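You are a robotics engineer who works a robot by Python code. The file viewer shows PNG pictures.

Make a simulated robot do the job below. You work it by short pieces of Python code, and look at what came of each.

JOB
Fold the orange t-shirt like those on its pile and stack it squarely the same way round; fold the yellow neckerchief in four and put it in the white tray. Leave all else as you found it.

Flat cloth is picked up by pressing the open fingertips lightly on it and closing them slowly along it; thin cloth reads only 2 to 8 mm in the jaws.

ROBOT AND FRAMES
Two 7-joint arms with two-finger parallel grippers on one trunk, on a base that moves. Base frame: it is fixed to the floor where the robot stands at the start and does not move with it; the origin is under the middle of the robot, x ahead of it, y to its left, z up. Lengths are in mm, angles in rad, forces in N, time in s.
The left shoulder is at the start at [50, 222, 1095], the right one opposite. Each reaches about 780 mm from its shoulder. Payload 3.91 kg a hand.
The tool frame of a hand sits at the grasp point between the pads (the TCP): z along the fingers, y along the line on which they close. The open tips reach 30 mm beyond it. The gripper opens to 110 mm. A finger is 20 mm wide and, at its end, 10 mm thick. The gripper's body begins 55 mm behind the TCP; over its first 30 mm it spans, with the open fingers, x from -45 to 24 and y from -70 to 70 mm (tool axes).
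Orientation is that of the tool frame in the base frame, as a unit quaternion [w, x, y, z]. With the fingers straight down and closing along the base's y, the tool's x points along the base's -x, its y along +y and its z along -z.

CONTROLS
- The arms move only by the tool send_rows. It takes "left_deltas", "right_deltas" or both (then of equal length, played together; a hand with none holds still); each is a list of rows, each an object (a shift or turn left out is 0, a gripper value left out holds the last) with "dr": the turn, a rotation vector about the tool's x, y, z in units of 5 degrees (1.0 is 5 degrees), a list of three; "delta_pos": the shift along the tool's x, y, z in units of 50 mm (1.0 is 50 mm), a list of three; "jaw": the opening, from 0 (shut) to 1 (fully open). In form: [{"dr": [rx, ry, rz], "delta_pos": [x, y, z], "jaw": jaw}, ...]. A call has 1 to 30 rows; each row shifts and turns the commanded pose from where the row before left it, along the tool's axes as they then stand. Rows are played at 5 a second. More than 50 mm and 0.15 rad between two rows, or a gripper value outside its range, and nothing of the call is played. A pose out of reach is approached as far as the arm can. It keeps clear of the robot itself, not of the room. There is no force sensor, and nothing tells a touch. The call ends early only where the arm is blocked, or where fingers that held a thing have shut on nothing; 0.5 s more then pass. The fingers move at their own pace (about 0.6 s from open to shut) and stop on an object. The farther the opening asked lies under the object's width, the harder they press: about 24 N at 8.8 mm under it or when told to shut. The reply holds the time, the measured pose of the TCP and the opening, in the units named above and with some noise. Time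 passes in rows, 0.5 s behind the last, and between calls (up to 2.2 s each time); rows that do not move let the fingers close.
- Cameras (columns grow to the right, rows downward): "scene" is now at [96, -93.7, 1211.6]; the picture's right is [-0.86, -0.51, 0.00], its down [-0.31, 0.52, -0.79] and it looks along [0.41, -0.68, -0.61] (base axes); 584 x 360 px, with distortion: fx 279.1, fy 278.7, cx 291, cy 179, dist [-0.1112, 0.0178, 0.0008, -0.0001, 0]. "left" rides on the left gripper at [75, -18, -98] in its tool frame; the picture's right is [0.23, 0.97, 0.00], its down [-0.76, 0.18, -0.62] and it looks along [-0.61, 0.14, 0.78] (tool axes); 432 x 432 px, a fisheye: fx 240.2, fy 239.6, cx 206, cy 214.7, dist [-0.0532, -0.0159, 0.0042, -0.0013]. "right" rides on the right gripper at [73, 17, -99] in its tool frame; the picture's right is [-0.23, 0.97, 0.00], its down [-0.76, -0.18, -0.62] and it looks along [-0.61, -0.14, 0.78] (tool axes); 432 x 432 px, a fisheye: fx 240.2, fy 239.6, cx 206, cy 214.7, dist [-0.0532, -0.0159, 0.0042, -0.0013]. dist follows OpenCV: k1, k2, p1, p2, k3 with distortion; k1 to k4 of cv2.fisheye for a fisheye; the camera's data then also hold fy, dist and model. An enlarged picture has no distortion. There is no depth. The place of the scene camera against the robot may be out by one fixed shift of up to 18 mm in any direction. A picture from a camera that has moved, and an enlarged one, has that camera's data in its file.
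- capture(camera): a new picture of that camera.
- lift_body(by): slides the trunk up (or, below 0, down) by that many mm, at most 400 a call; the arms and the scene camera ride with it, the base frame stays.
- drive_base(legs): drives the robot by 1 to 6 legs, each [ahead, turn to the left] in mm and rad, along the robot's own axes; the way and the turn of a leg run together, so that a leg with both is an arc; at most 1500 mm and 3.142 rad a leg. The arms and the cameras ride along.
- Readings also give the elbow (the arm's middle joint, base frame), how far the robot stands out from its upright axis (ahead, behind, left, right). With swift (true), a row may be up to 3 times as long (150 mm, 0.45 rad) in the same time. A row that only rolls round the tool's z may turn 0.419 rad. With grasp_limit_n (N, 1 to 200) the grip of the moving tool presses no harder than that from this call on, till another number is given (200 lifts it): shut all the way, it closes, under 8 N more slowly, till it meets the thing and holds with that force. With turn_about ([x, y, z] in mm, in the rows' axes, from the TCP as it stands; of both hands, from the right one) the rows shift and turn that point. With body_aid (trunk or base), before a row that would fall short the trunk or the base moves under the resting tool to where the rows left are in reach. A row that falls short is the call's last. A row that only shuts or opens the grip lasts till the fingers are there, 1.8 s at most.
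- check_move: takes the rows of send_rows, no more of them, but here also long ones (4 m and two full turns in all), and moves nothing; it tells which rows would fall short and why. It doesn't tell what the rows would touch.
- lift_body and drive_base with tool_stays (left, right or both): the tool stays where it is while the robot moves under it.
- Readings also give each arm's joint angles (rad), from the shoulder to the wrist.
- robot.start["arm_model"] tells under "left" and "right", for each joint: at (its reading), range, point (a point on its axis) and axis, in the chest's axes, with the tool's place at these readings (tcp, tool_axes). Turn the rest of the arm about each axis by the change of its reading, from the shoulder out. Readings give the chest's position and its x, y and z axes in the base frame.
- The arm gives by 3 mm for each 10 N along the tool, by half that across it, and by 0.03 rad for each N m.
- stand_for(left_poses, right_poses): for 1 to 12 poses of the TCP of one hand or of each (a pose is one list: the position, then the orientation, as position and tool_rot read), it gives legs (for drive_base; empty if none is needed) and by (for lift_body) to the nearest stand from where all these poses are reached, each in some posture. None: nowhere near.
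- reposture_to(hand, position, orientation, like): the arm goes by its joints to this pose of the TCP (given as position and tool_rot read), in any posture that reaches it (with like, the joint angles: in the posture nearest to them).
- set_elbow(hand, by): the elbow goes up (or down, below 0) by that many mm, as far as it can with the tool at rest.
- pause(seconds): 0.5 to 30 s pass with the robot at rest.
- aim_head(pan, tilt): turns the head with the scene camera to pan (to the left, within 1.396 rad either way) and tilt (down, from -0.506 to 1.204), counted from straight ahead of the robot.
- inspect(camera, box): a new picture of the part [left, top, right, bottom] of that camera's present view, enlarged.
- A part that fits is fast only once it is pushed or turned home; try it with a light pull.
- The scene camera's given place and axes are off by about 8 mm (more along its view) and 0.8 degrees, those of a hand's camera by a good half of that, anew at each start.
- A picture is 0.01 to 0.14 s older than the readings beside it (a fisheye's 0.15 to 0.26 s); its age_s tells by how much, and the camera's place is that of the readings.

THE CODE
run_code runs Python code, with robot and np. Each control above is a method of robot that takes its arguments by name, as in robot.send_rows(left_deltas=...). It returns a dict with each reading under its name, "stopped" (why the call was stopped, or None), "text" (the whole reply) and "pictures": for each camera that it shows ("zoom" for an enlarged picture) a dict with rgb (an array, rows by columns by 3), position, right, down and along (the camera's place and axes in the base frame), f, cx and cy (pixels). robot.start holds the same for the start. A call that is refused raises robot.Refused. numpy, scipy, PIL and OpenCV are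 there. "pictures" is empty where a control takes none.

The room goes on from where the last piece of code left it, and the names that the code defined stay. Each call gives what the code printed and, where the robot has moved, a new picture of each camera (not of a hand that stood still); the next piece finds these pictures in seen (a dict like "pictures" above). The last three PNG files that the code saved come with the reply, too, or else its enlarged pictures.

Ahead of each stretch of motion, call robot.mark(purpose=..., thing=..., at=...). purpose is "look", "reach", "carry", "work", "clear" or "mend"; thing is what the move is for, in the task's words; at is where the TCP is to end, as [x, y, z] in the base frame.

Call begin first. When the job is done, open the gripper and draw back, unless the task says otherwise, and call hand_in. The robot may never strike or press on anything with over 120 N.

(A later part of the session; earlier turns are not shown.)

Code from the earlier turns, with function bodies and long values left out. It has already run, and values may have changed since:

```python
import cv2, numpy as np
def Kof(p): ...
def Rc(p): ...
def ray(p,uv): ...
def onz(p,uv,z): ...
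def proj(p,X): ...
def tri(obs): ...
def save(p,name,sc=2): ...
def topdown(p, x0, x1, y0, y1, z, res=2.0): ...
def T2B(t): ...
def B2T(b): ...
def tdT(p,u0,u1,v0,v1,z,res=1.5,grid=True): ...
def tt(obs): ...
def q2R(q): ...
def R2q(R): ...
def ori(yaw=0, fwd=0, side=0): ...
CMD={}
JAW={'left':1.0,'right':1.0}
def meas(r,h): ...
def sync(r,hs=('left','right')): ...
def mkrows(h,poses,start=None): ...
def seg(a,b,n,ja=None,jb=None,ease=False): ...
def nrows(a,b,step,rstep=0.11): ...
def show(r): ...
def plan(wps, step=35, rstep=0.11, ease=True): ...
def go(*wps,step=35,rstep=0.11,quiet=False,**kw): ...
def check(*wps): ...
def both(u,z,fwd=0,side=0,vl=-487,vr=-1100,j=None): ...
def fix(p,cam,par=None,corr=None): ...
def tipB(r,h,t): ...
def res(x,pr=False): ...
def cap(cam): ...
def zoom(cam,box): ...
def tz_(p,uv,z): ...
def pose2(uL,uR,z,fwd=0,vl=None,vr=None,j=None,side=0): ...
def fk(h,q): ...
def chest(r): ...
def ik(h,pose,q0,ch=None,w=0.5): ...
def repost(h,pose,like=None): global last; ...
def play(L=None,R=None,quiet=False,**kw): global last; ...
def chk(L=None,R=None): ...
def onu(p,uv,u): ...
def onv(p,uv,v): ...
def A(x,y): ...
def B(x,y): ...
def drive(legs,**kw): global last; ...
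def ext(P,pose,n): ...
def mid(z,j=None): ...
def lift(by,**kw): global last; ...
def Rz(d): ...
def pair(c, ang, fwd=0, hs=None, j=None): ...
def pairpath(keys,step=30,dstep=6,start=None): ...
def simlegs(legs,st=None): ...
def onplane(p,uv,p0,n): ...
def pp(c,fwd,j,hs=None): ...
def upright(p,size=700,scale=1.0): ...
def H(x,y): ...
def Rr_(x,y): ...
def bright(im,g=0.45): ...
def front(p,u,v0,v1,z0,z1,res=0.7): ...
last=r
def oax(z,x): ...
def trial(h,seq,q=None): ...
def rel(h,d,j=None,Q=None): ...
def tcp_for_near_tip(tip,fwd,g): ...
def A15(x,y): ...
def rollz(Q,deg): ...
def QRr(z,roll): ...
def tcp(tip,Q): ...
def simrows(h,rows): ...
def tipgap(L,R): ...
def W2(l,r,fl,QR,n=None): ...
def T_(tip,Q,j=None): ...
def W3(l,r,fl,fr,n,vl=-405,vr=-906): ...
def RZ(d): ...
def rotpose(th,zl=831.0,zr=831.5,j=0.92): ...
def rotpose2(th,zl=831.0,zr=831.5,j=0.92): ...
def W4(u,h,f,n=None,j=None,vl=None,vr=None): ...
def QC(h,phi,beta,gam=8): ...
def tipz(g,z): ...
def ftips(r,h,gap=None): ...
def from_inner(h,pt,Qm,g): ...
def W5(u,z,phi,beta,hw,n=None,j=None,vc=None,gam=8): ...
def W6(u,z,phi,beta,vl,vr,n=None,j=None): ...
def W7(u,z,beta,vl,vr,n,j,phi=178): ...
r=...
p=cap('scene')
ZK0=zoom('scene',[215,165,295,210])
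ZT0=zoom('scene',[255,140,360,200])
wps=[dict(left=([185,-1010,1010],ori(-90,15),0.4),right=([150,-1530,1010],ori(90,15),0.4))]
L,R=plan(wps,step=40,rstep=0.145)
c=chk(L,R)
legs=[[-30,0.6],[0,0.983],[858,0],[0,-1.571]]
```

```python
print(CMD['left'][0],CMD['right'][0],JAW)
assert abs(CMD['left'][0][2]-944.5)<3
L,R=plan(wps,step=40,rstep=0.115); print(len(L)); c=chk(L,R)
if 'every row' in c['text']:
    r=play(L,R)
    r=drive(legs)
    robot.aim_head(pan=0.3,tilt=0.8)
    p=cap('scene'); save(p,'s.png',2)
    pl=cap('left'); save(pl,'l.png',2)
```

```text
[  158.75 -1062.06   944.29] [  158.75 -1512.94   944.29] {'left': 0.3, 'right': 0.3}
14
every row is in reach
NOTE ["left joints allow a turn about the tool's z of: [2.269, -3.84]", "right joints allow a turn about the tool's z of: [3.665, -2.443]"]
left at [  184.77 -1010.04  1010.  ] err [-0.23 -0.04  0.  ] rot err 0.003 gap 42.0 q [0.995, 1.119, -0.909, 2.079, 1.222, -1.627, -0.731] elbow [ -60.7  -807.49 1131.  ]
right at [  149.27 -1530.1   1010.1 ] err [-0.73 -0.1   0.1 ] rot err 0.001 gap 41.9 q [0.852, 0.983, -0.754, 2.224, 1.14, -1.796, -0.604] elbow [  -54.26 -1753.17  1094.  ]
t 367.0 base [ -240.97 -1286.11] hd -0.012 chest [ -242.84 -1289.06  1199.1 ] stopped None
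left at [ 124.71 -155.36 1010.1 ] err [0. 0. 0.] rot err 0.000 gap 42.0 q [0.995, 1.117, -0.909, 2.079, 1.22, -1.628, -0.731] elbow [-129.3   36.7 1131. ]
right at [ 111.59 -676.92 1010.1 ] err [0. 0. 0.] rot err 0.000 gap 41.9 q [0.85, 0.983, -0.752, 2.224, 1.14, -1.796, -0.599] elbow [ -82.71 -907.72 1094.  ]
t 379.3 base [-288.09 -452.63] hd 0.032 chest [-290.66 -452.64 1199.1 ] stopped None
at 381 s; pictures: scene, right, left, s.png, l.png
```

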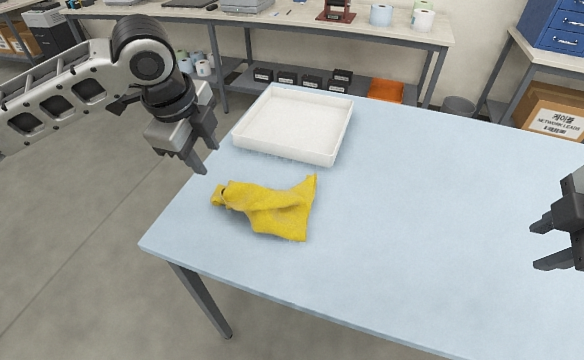

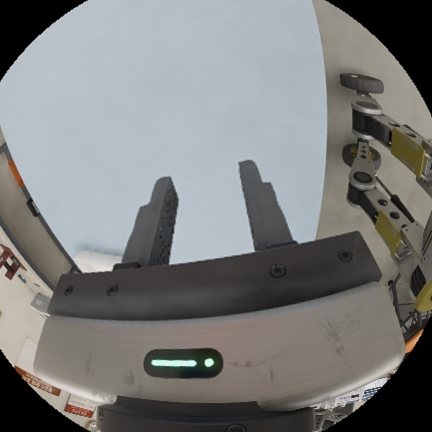

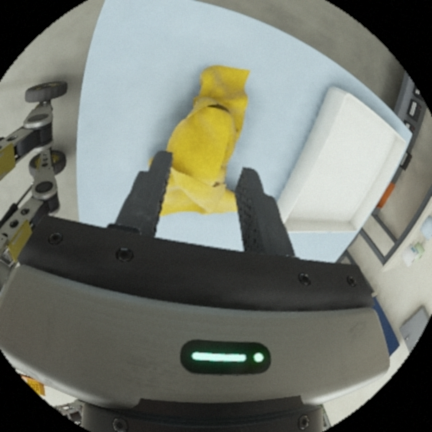

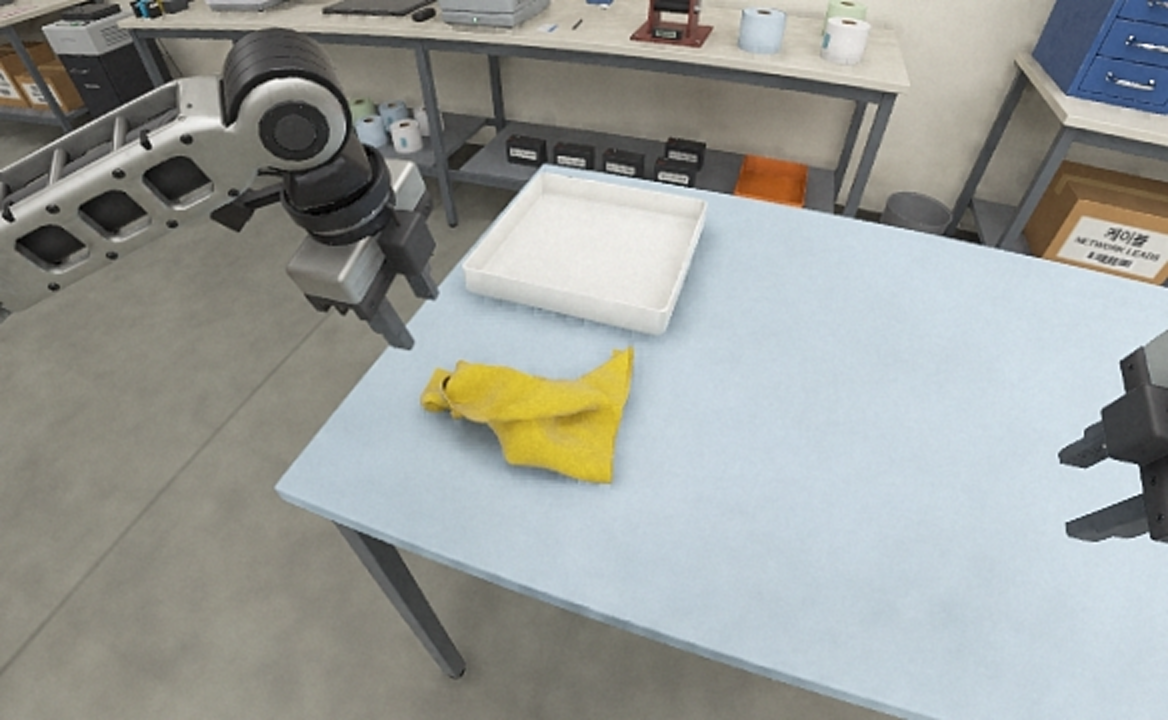

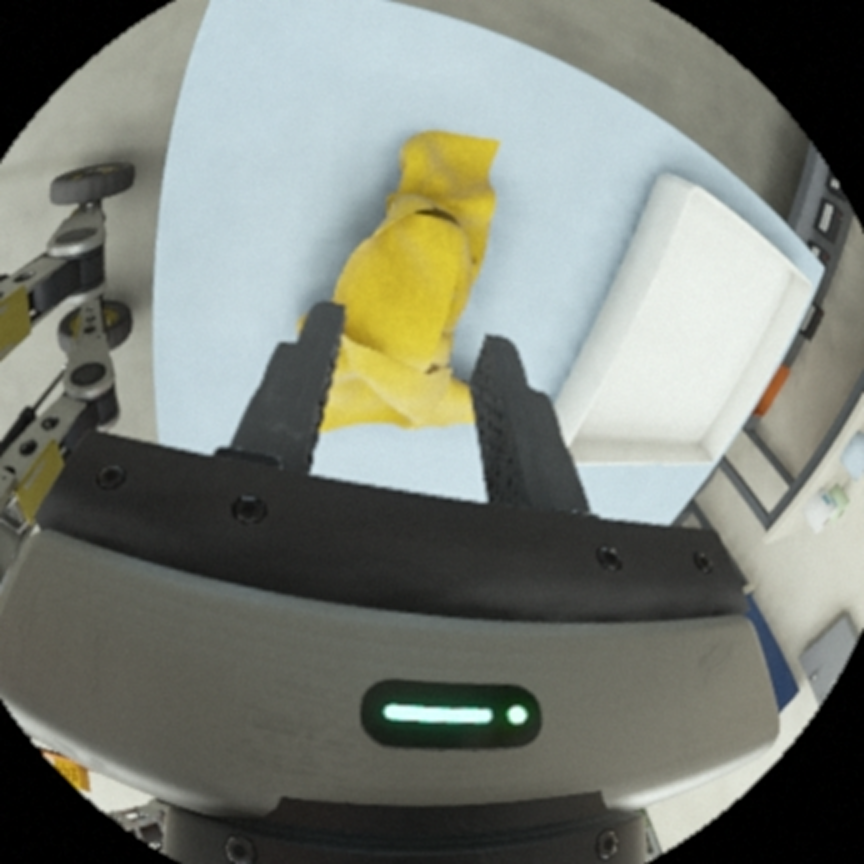

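```python
ZK1=zoom('scene',[200,165,330,250]); save(ZK1,'z1.png',2)
ZK2=zoom('left',[135,55,295,225]); save(ZK2,'z2.png',2)
im=tdT(ZK1,80,400,-400,-20,812,res=0.4); save(im,'t.png',1)
```

```text
at 381 s; pictures: z1.png, z2.png, t.png
```

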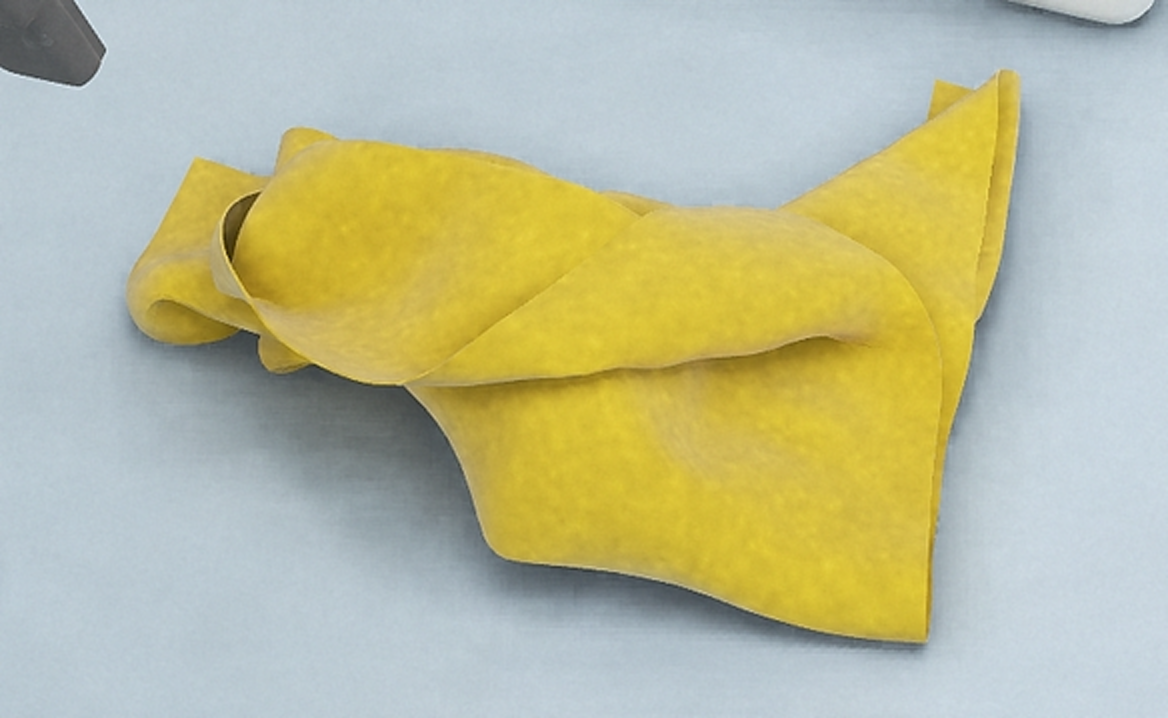

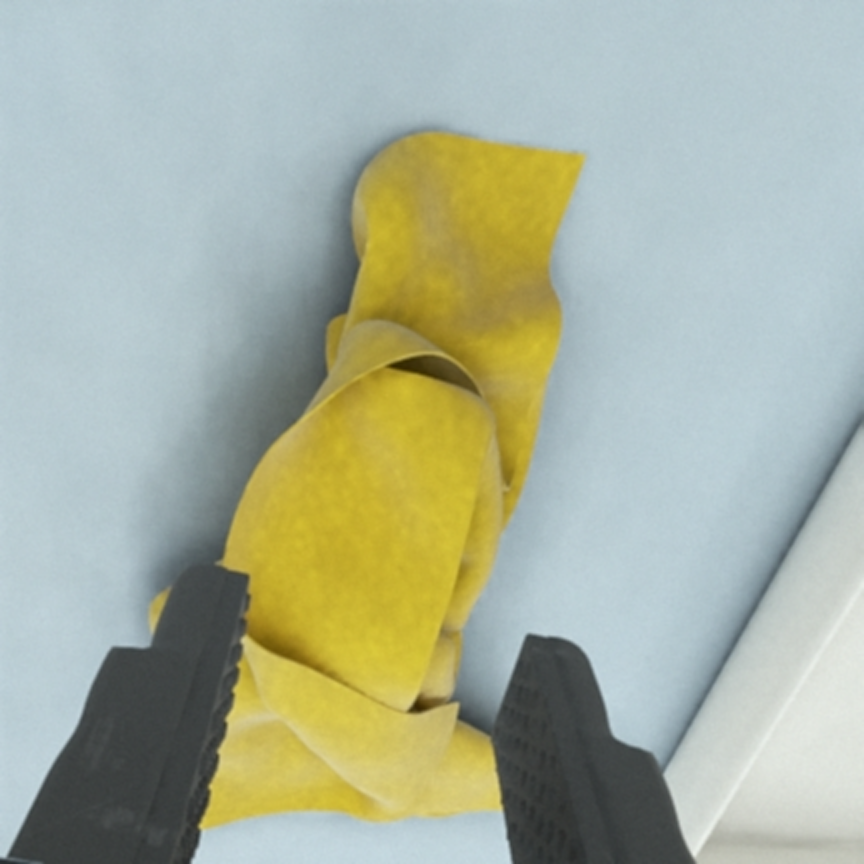

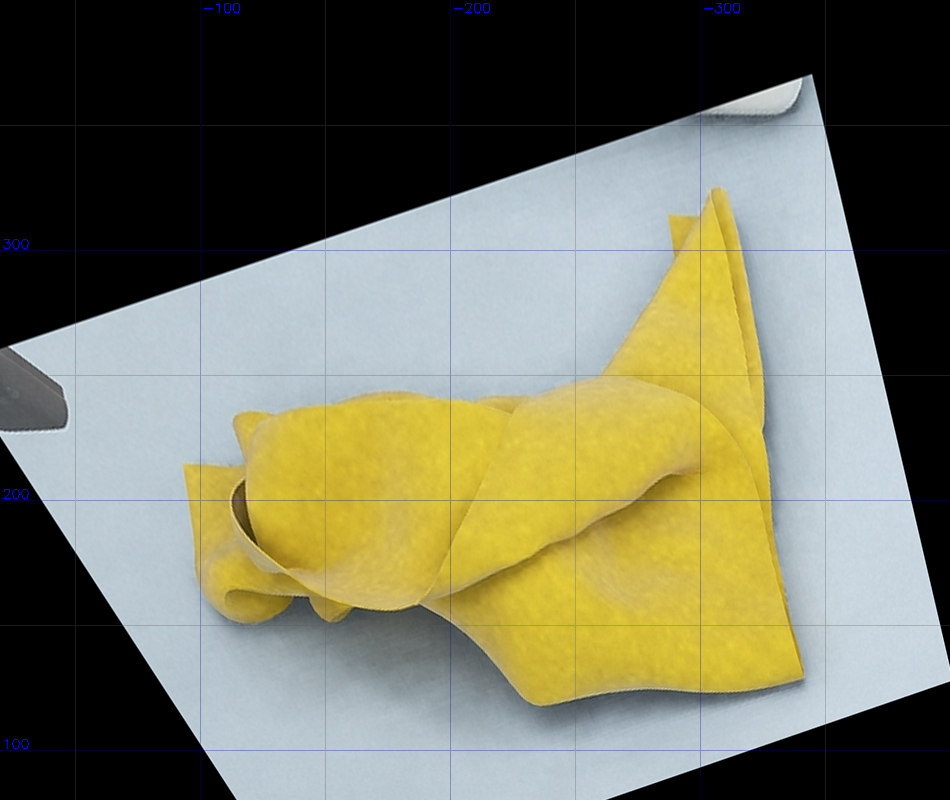

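```python
Za=zoom('left',[205,115,260,170]); save(Za,'z1.png',2)
Zb=zoom('left',[190,160,250,220]); save(Zb,'z2.png',2)
print('A',tt([(ZK1,(195/2,158/2)),(ZK2,(585/2,153/2))]))
for uv in [(655,208),(640,215),(700,205)]:
    print('B',tt([(ZK1,(uv[0]/2,uv[1]/2)),(ZK2,(458/2,703/2))]))
print('kink',tt([(ZK1,(405/2,383/2)),(ZK2,(245/2,637/2))]))
print('arch',tt([(ZK1,(232/2,203/2)),(ZK2,(440/2,355/2))]))
Zc=zoom('scene',[255,175,305,210]); save(Zc,'z3.png',2)
```

```text
A (array([227.45, -81.31, 793.73]), [0.4, 0.4])
B (array([ 219.06, -239.59,  843.24]), [4.9, 4.9])
B (array([ 216.02, -237.49,  845.23]), [6.6, 6.6])
B (array([ 227.89, -247.01,  833.64]), [1.7, 1.7])
kink (array([ 133.48, -212.74,  861.96]), [6.6, 6.6])
arch (array([ 179.12, -133.32,  844.74]), [1.8, 1.8])
at 381 s; pictures: z1.png, z2.png, z3.png
```

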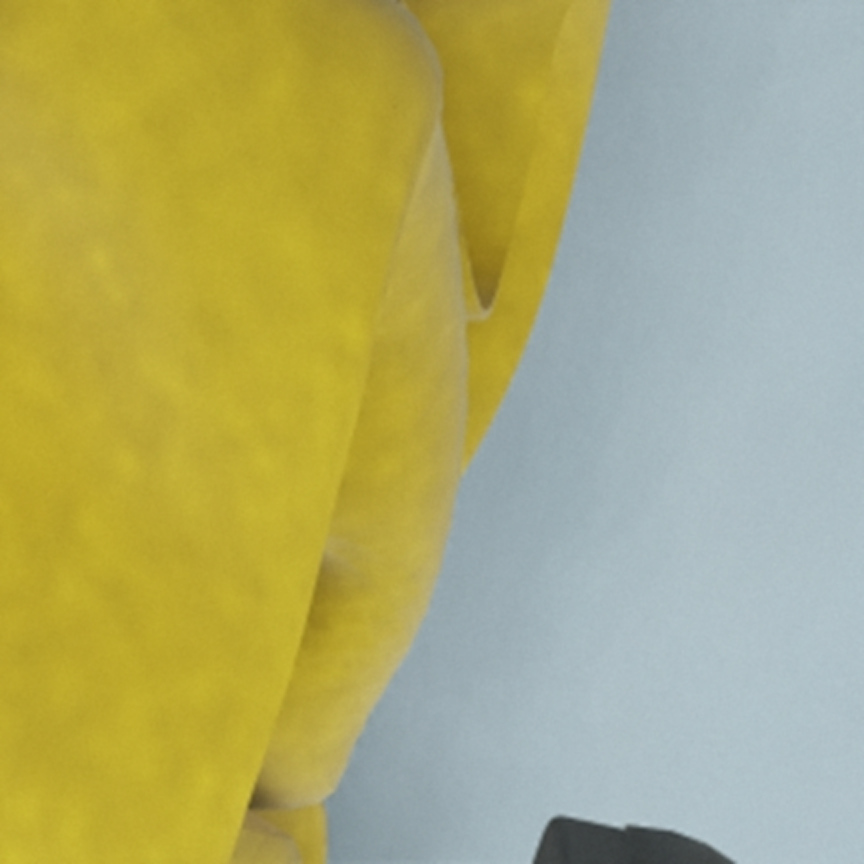

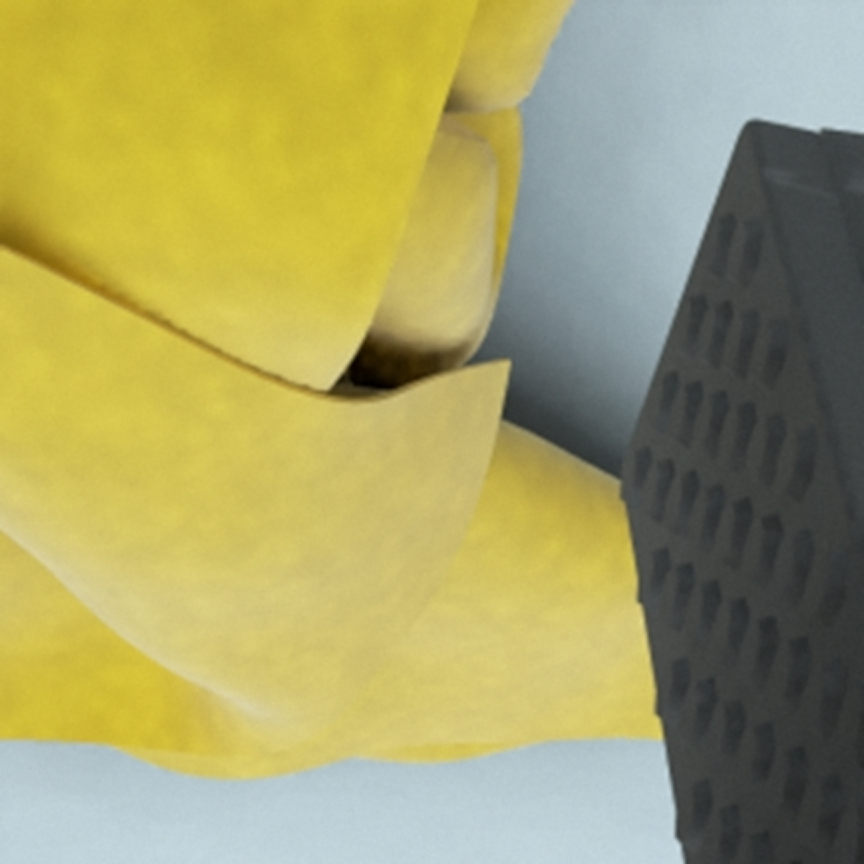

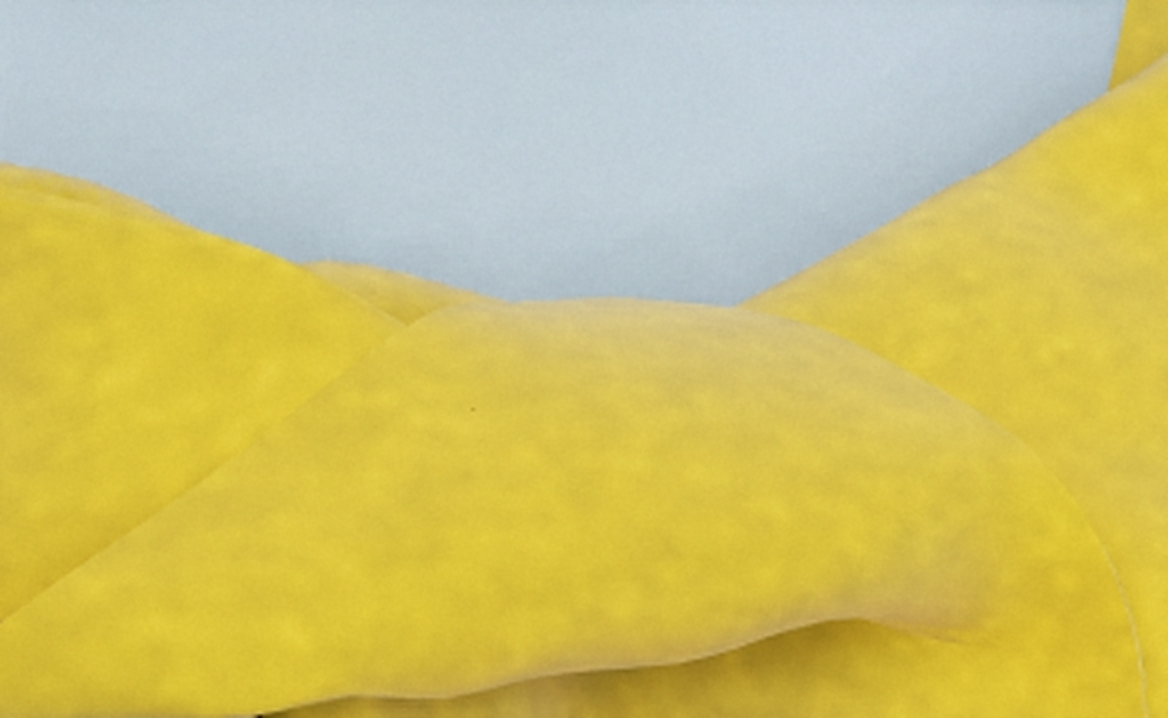

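```python
QA=ori(-48,0)
print(QA)
L,_=plan([dict(left=([203,-104,880],QA,0.24))],step=35,rstep=0.11); c=chk(L,None)
if 'every row' in c['text']:
    robot.mark(purpose='reach',thing='yellow neckerchief',at=[float(x) for x in T2B(np.array([203,-104,829.]))])
    r=play(L,None)
    ZA=zoom('left',[110,60,310,260]); save(ZA,'z1.png',2)
    im=tdT(ZA,140,280,-180,-40,802,res=0.2); save(im,'t.png',1)
    ZK3=zoom('scene',[200,165,270,215]); save(ZK3,'z2.png',2)
```

```text
[[-0.67  0.74  0.  ]
 [ 0.74  0.67  0.  ]
 [ 0.    0.   -1.  ]]
every row is in reach
NOTE ["left joints allow a turn about the tool's z of: [2.443, -4.538]"]
left at [ 202.85 -103.84  879.3 ] err [-0.15  0.16 -0.7 ] rot err 0.003 gap 26.5 q [0.935, 0.801, -0.972, 1.323, 1.133, -1.571, -0.48] elbow [ -72.64  -19.94 1078.  ]
right at [ 111.88 -676.27 1010.1 ] err [0.29 0.64 0.  ] rot err 0.003 gap 41.9 q [0.85, 0.983, -0.754, 2.224, 1.14, -1.796, -0.599] elbow [ -81.78 -907.37 1094.  ]
t 382.7 base [-288.09 -452.63] hd 0.032 chest [-290.73 -452.45 1199.1 ] stopped None
at 383 s; pictures: scene, left, z1.png, t.png, z2.png
```

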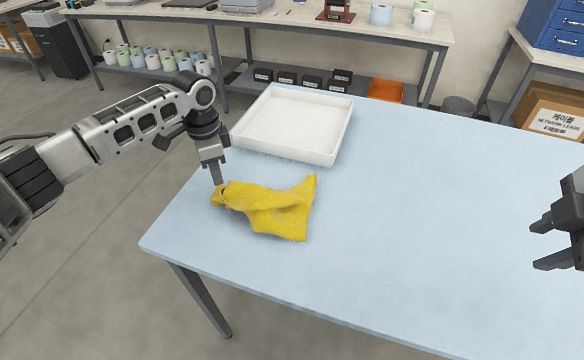

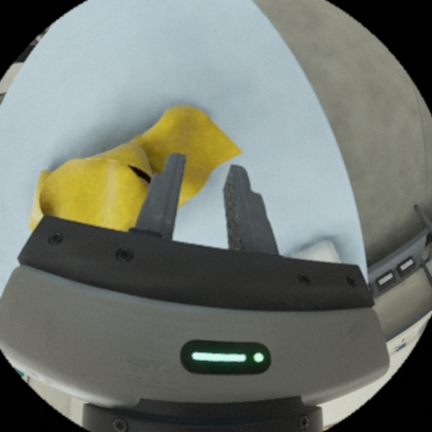

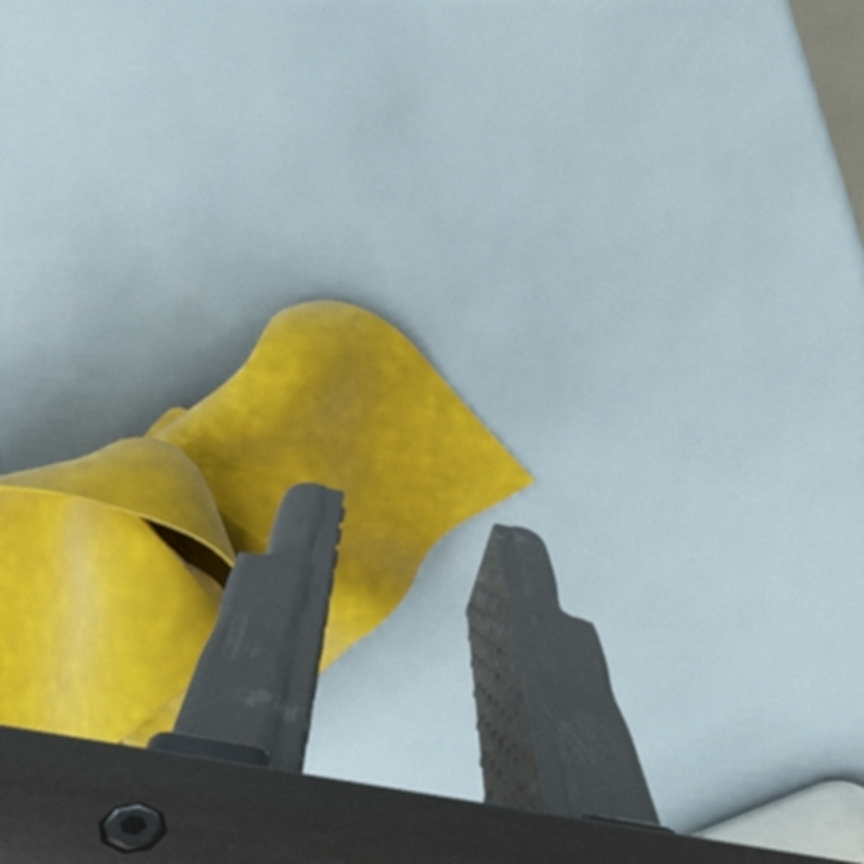

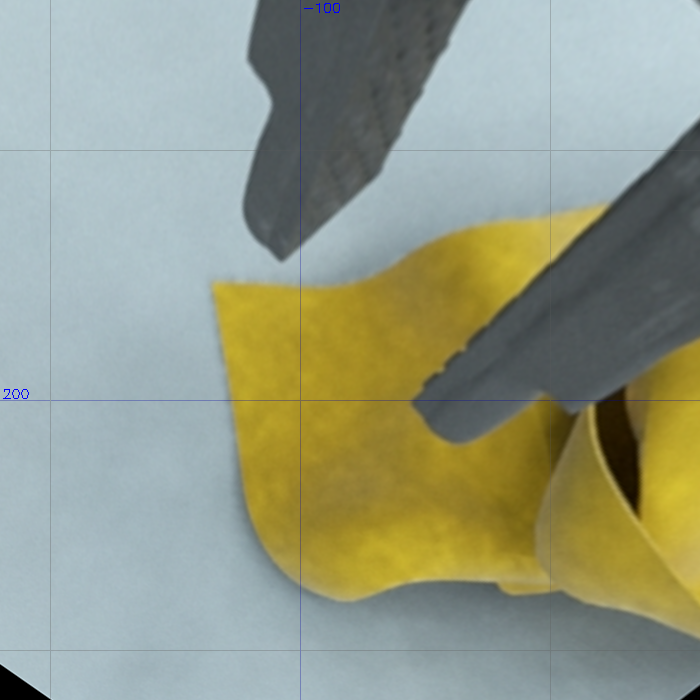

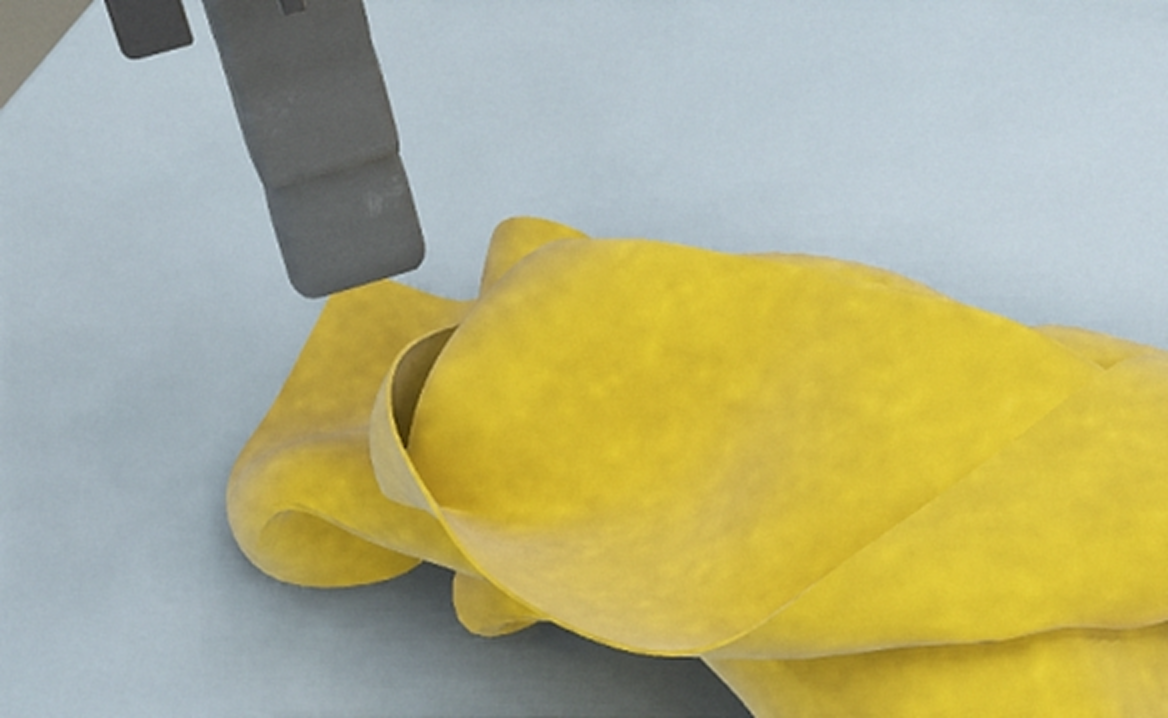

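```python
QA=ori(-44,0)
gA=np.array([204.5,-103.0])
wps=[dict(left=([*gA,840],QA,0.265),n=2),dict(left=([*gA,828],QA,0.265),n=2),dict(left=([*gA,828],QA,0.265),n=1),
     dict(left=([*gA,828.3],QA,0.0),n=6),dict(left=([*gA,828.3],QA,0.0),n=1),dict(left=([*(gA+[-3,-3]),872],QA,0.0),n=3)]
L,_=plan(wps,ease=False); c=chk(L,None)
if 'every row' in c['text']:
    r=play(L,None)
    ZA=zoom('left',[130,90,290,250]); save(ZA,'z1.png',2)
    ZK3=zoom('scene',[190,150,280,215]); save(ZK3,'z2.png',2)
```

```text
every row is in reach
NOTE ["left joints allow a turn about the tool's z of: [2.618, -4.538]"]
left at [ 200.93 -106.39  872.7 ] err [-0.57 -0.39  0.7 ] rot err 0.006 gap 1.8 q [0.909, 0.794, -0.955, 1.333, 1.108, -1.566, -0.4] elbow [ -75.09  -21.94 1073.  ]
right at [ 111.63 -676.47 1010.5 ] err [0.05 0.44 0.4 ] rot err 0.003 gap 41.9 q [0.852, 0.983, -0.752, 2.224, 1.141, -1.798, -0.599] elbow [ -82.71 -907.72 1094.  ]
t 391.7 base [-288.09 -452.63] hd 0.032 chest [-290.69 -452.55 1199.1 ] stopped None
at 392 s; pictures: scene, left, z1.png, z2.png
```

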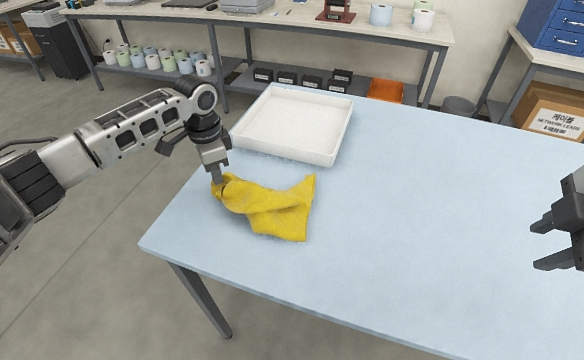

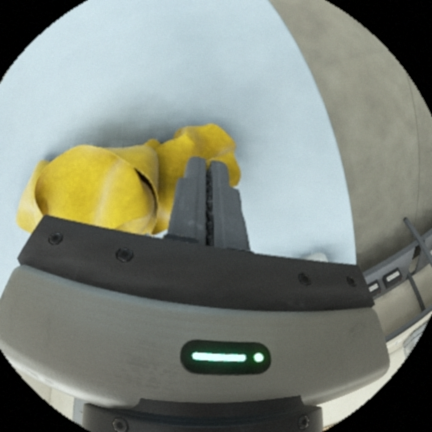

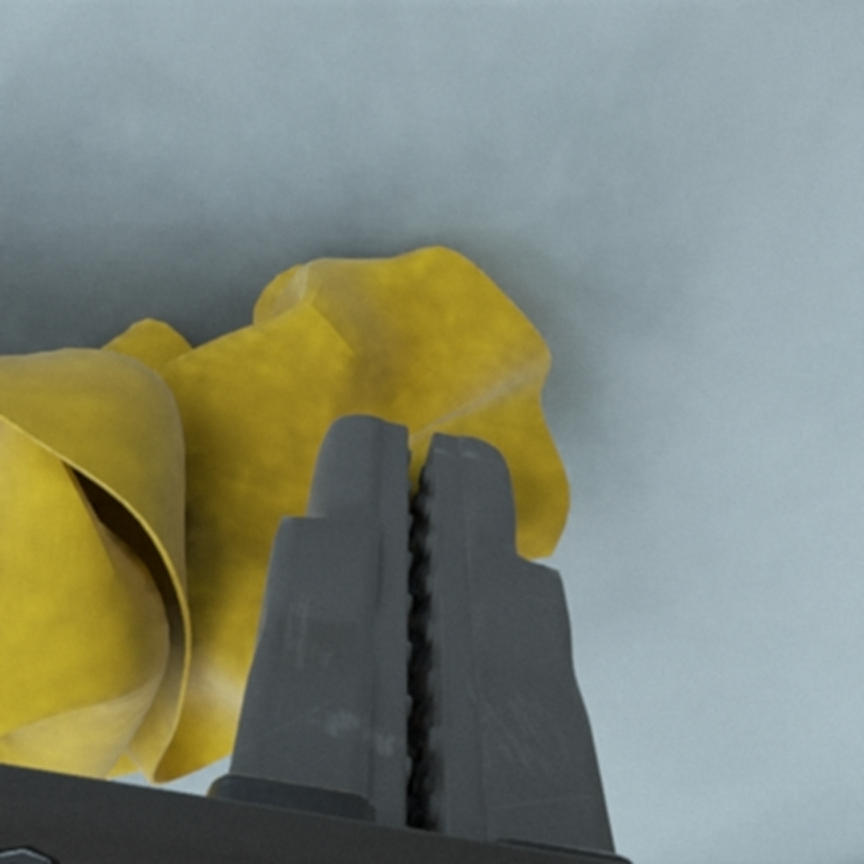

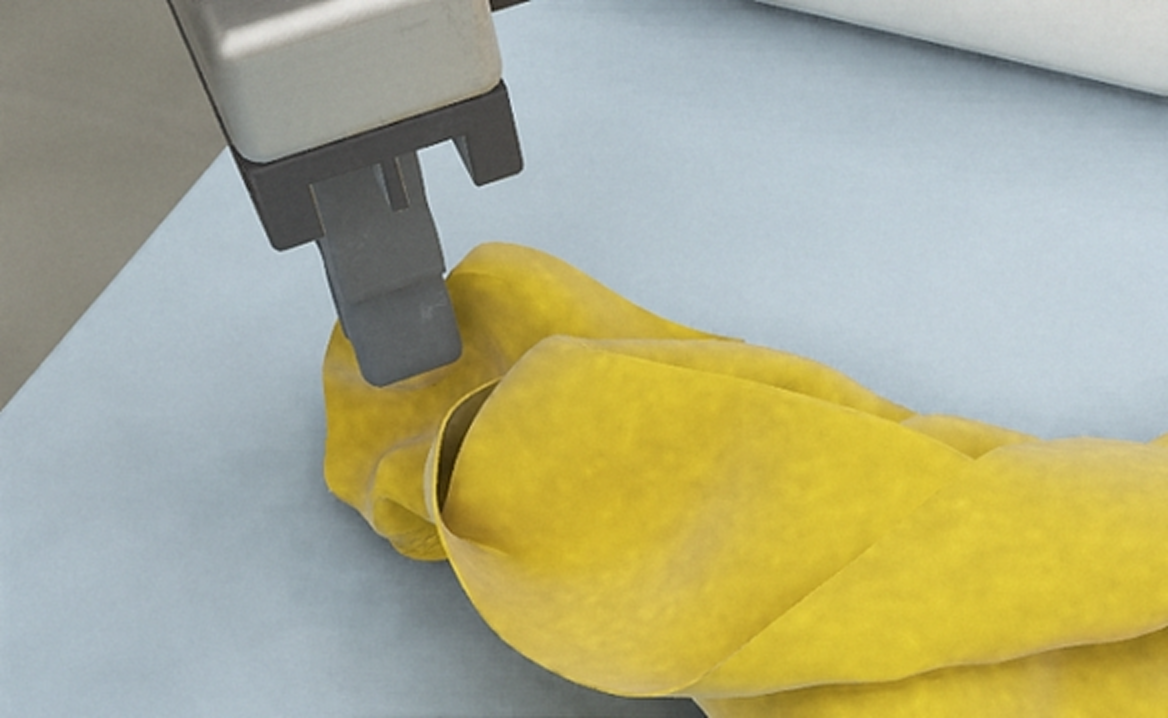

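```python
import inspect as _i
print(CMD,JAW)
s=cap('scene'); save(s,'s.png',2)
```

```text
{'left': (array([ 201.5, -106. ,  872. ]), array([[-0.72,  0.69,  0.  ],
       [ 0.69,  0.72,  0.  ],
       [ 0.  ,  0.  , -1.  ]])), 'right': (array([ 111.59, -676.92, 1010.1 ]), array([[ 0.04, -0.97,  0.26],
       [-1.  , -0.04,  0.01],
       [-0.  , -0.26, -0.97]]))} {'left': 0.0, 'right': 0.4}
at 392 s; pictures: s.png
```

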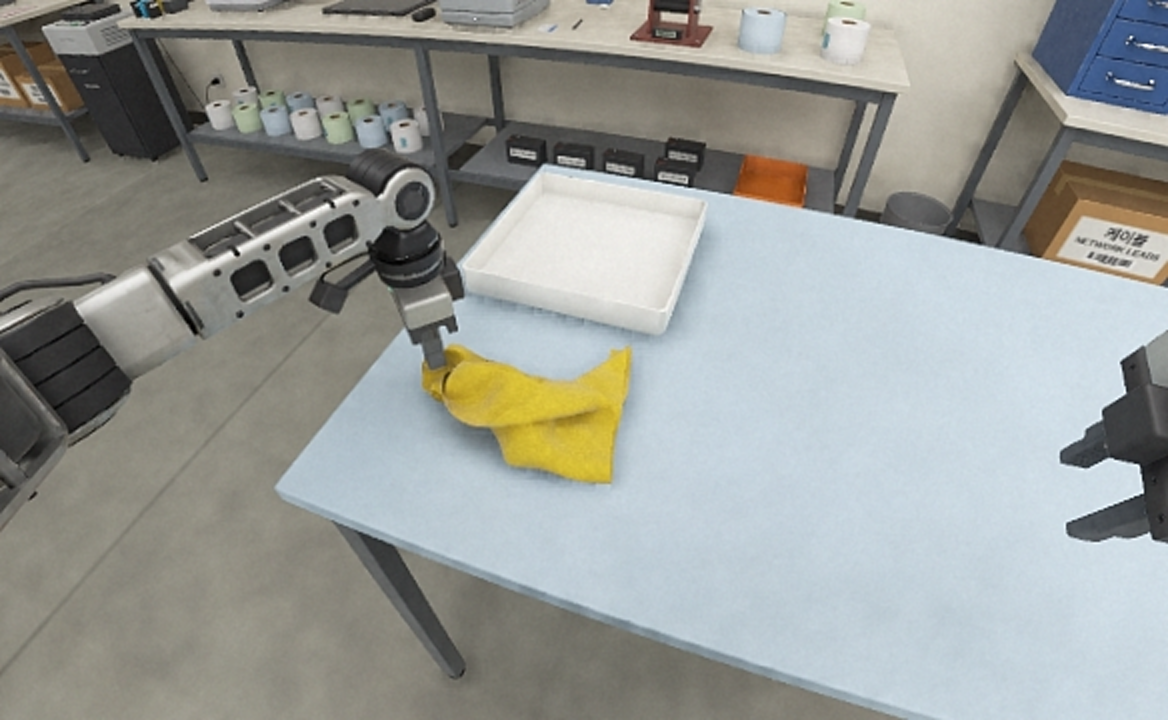

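```python
z=zoom('scene',[195,150,335,260]); save(z,'z.png',1.5)
l=cap('left'); save(l,'l.png',2)
print(last['text'])
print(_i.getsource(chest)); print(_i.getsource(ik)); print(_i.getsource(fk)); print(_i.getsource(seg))
print(robot.start['arm_model']['left'])
```

```text
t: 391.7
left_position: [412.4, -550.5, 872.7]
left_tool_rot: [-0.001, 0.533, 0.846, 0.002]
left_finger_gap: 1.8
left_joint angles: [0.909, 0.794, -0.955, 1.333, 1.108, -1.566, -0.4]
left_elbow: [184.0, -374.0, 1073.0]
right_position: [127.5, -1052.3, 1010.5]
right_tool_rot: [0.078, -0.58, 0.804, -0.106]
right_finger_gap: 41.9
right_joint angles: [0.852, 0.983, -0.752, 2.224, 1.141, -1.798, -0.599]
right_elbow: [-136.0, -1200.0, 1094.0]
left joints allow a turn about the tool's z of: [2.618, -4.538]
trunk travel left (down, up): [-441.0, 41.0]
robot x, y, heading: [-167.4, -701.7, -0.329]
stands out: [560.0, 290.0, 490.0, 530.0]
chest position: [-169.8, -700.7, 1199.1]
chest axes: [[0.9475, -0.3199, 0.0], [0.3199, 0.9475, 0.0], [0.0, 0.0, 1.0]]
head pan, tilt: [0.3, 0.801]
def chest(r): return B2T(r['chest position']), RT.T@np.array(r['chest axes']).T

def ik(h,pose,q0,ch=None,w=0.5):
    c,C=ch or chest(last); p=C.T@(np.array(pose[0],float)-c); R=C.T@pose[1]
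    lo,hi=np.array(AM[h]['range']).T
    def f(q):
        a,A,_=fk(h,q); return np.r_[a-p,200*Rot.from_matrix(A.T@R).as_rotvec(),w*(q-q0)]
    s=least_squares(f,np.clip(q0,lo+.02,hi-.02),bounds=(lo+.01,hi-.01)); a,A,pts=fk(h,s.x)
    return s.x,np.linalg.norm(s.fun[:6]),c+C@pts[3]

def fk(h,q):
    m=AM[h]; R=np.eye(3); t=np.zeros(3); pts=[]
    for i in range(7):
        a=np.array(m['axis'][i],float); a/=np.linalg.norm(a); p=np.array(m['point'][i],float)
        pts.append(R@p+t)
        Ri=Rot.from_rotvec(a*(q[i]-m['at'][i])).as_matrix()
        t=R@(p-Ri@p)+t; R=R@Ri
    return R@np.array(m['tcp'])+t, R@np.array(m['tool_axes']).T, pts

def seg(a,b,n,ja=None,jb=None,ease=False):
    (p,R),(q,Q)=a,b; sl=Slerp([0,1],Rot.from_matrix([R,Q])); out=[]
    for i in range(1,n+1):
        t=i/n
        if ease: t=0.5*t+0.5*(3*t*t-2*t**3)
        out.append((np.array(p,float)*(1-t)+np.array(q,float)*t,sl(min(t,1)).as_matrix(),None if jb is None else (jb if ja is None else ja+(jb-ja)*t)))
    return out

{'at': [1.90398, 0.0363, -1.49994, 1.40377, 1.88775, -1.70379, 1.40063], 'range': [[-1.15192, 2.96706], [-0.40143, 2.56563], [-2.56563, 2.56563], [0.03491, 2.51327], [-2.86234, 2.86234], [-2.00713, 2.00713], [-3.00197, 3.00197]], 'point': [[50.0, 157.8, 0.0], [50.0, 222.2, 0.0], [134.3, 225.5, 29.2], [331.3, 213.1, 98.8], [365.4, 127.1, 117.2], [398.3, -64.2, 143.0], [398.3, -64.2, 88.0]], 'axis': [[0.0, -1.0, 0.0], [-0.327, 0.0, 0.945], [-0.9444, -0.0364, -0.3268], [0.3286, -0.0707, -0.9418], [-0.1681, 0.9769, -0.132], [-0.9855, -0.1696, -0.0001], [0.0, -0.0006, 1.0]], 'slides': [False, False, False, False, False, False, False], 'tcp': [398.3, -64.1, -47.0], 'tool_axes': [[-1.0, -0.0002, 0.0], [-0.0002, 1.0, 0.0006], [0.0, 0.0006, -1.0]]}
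at 392 s; pictures: z.png, l.png
```

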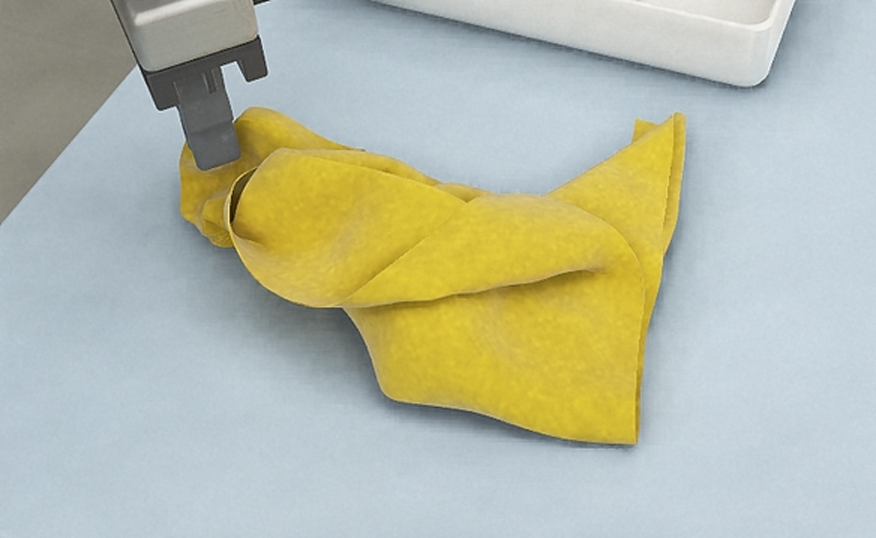

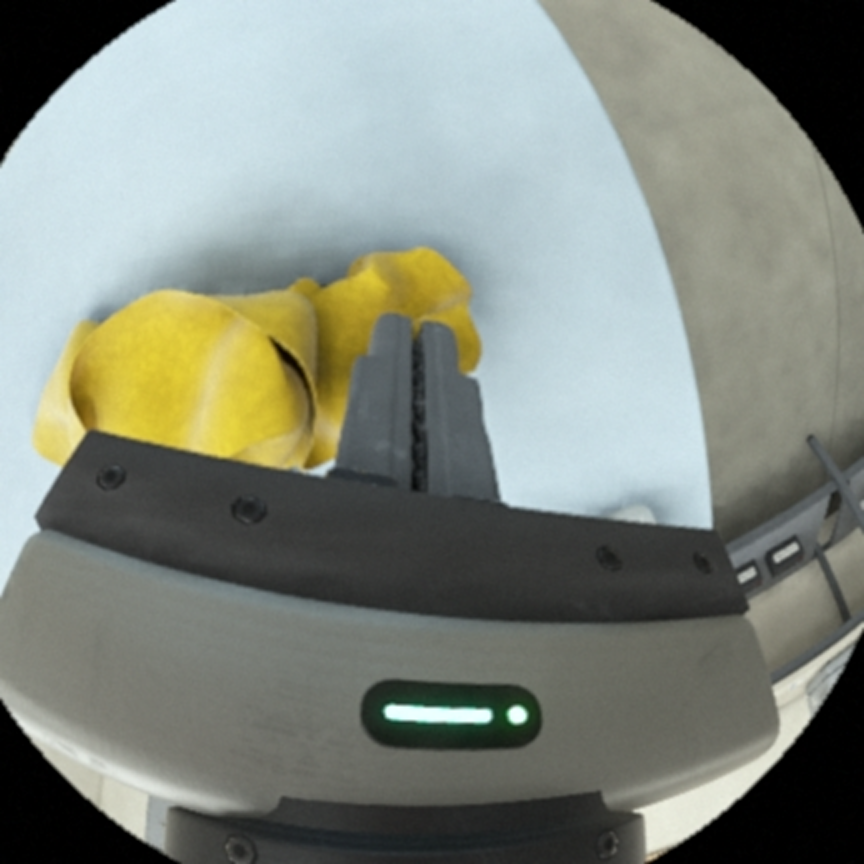

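```python
QLh=RZ(-25)@ori(-90,65)
wps=[dict(left=T_([195,-170,1000],ori(-55,8))),dict(left=T_([185,-250,1200],RZ(-12)@ori(-72,35))),dict(left=T_([175,-330,1390],QLh))]
L,R=plan(wps,step=38,rstep=0.11)
print(len(L)); r=chk(L,None)
q=np.array(last['left_joint angles'])
for x in L[::3]+[L[-1]]:
    q,e,el=ik('left',x[:2],q); print(q.round(2),round(e),el.round(0))
```

```text
19
every row is in reach
[ 0.94  0.82 -0.94  1.43  1.13 -1.62 -0.38] 0 [ -75.  -16. 1081.]
[ 1.07  0.83 -0.89  1.65  1.18 -1.78 -0.32] 0 [ -65.  -12. 1108.]
[ 1.2   0.83 -0.84  1.83  1.22 -1.86 -0.34] 0 [ -53.  -13. 1135.]
[ 1.35  0.79 -0.78  1.94  1.25 -1.89 -0.43] 0 [ -39.  -20. 1164.]
[ 1.5   0.73 -0.73  1.97  1.26 -1.88 -0.55] 0 [ -24.  -33. 1197.]
[ 1.63  0.66 -0.68  1.96  1.23 -1.8  -0.71] 0 [ -14.  -47. 1228.]
[ 1.74  0.59 -0.65  1.9   1.2  -1.68 -0.9 ] 0 [  -6.  -65. 1258.]
[ 1.74  0.59 -0.65  1.9   1.2  -1.68 -0.9 ] 0 [  -6.  -65. 1258.]
at 392 s; pictures: scene
```

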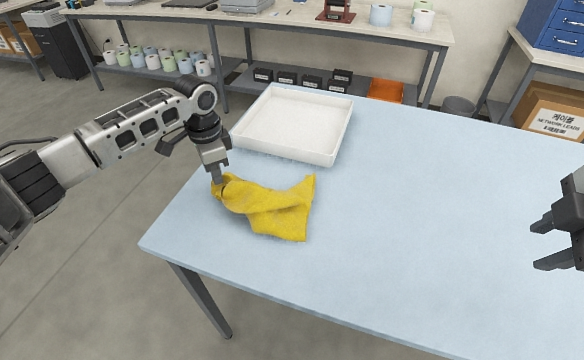

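```python
robot.mark(purpose='carry',thing='yellow neckerchief',at=[float(a) for a in T2B(L[-1][0])])
r=play(L,None)
r=robot.aim_head(pan=0.2,tilt=0.42); last=r
s=cap('scene'); save(s,'s.png',2)
```

```text
NOTE ["left joints allow a turn about the tool's z of: [2.094, -4.014]"]
left at [ 150.65 -318.63 1403.3 ] err [ 0.29 -0.12  0.62] rot err 0.004 gap 1.8 q [1.787, 0.639, -0.724, 1.897, 1.253, -1.618, -0.878] elbow [ -17.2   -53.53 1269.  ]
right at [ 111.6  -676.38 1010.3 ] err [0.01 0.54 0.2 ] rot err 0.003 gap 41.9 q [0.846, 0.984, -0.754, 2.224, 1.136, -1.792, -0.599] elbow [ -82.71 -907.72 1095.  ]
t 396.1 base [-288.09 -452.63] hd 0.032 chest [-290.64 -452.42 1200.8 ] stopped None
at 398 s; pictures: scene, left, s.png
```

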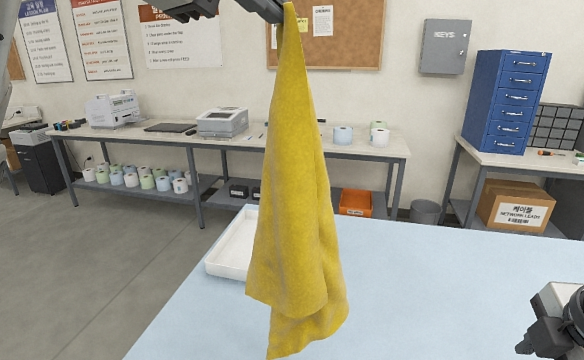

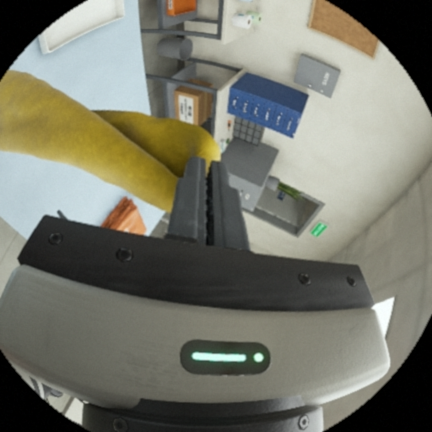

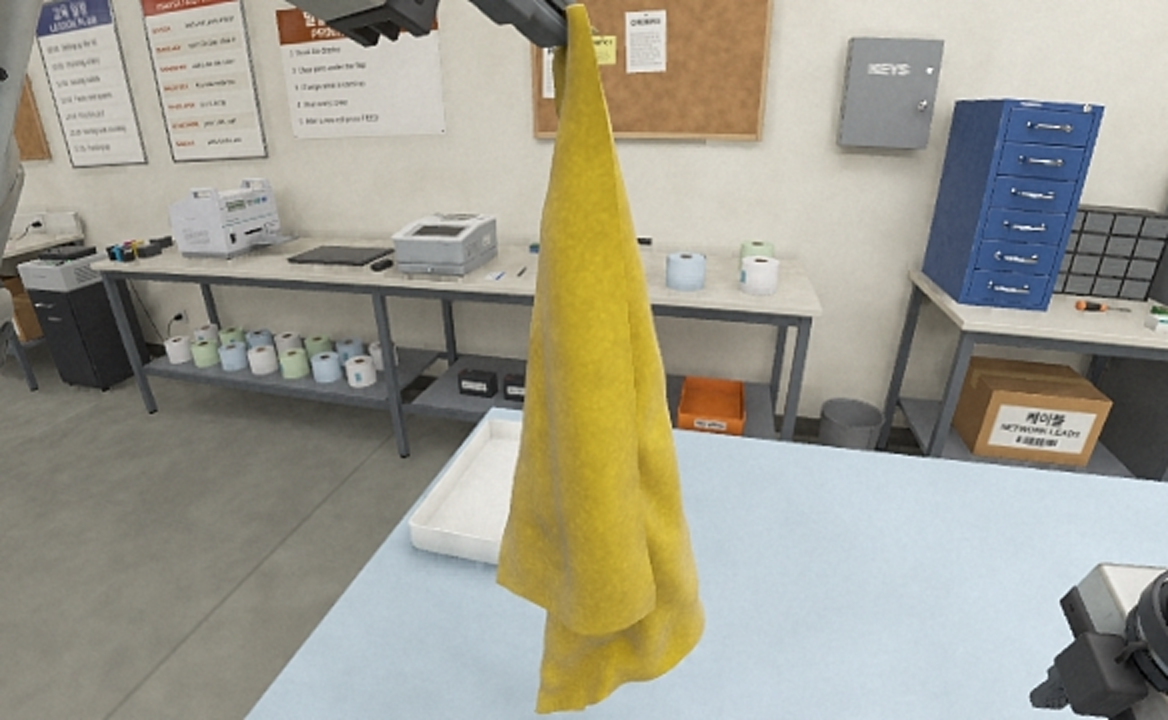

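```python
z1=zoom('scene',[225,220,375,360]); save(z1,'z1.png',1.5)
z2=zoom('scene',[245,0,335,90]); save(z2,'z2.png',1.5)
rr=cap('right'); save(rr,'r.png',2)
print(B2T(s['position']))
```

```text
[-140.98 -422.68 1340.02]
at 401 s; pictures: z1.png, z2.png, r.png
```

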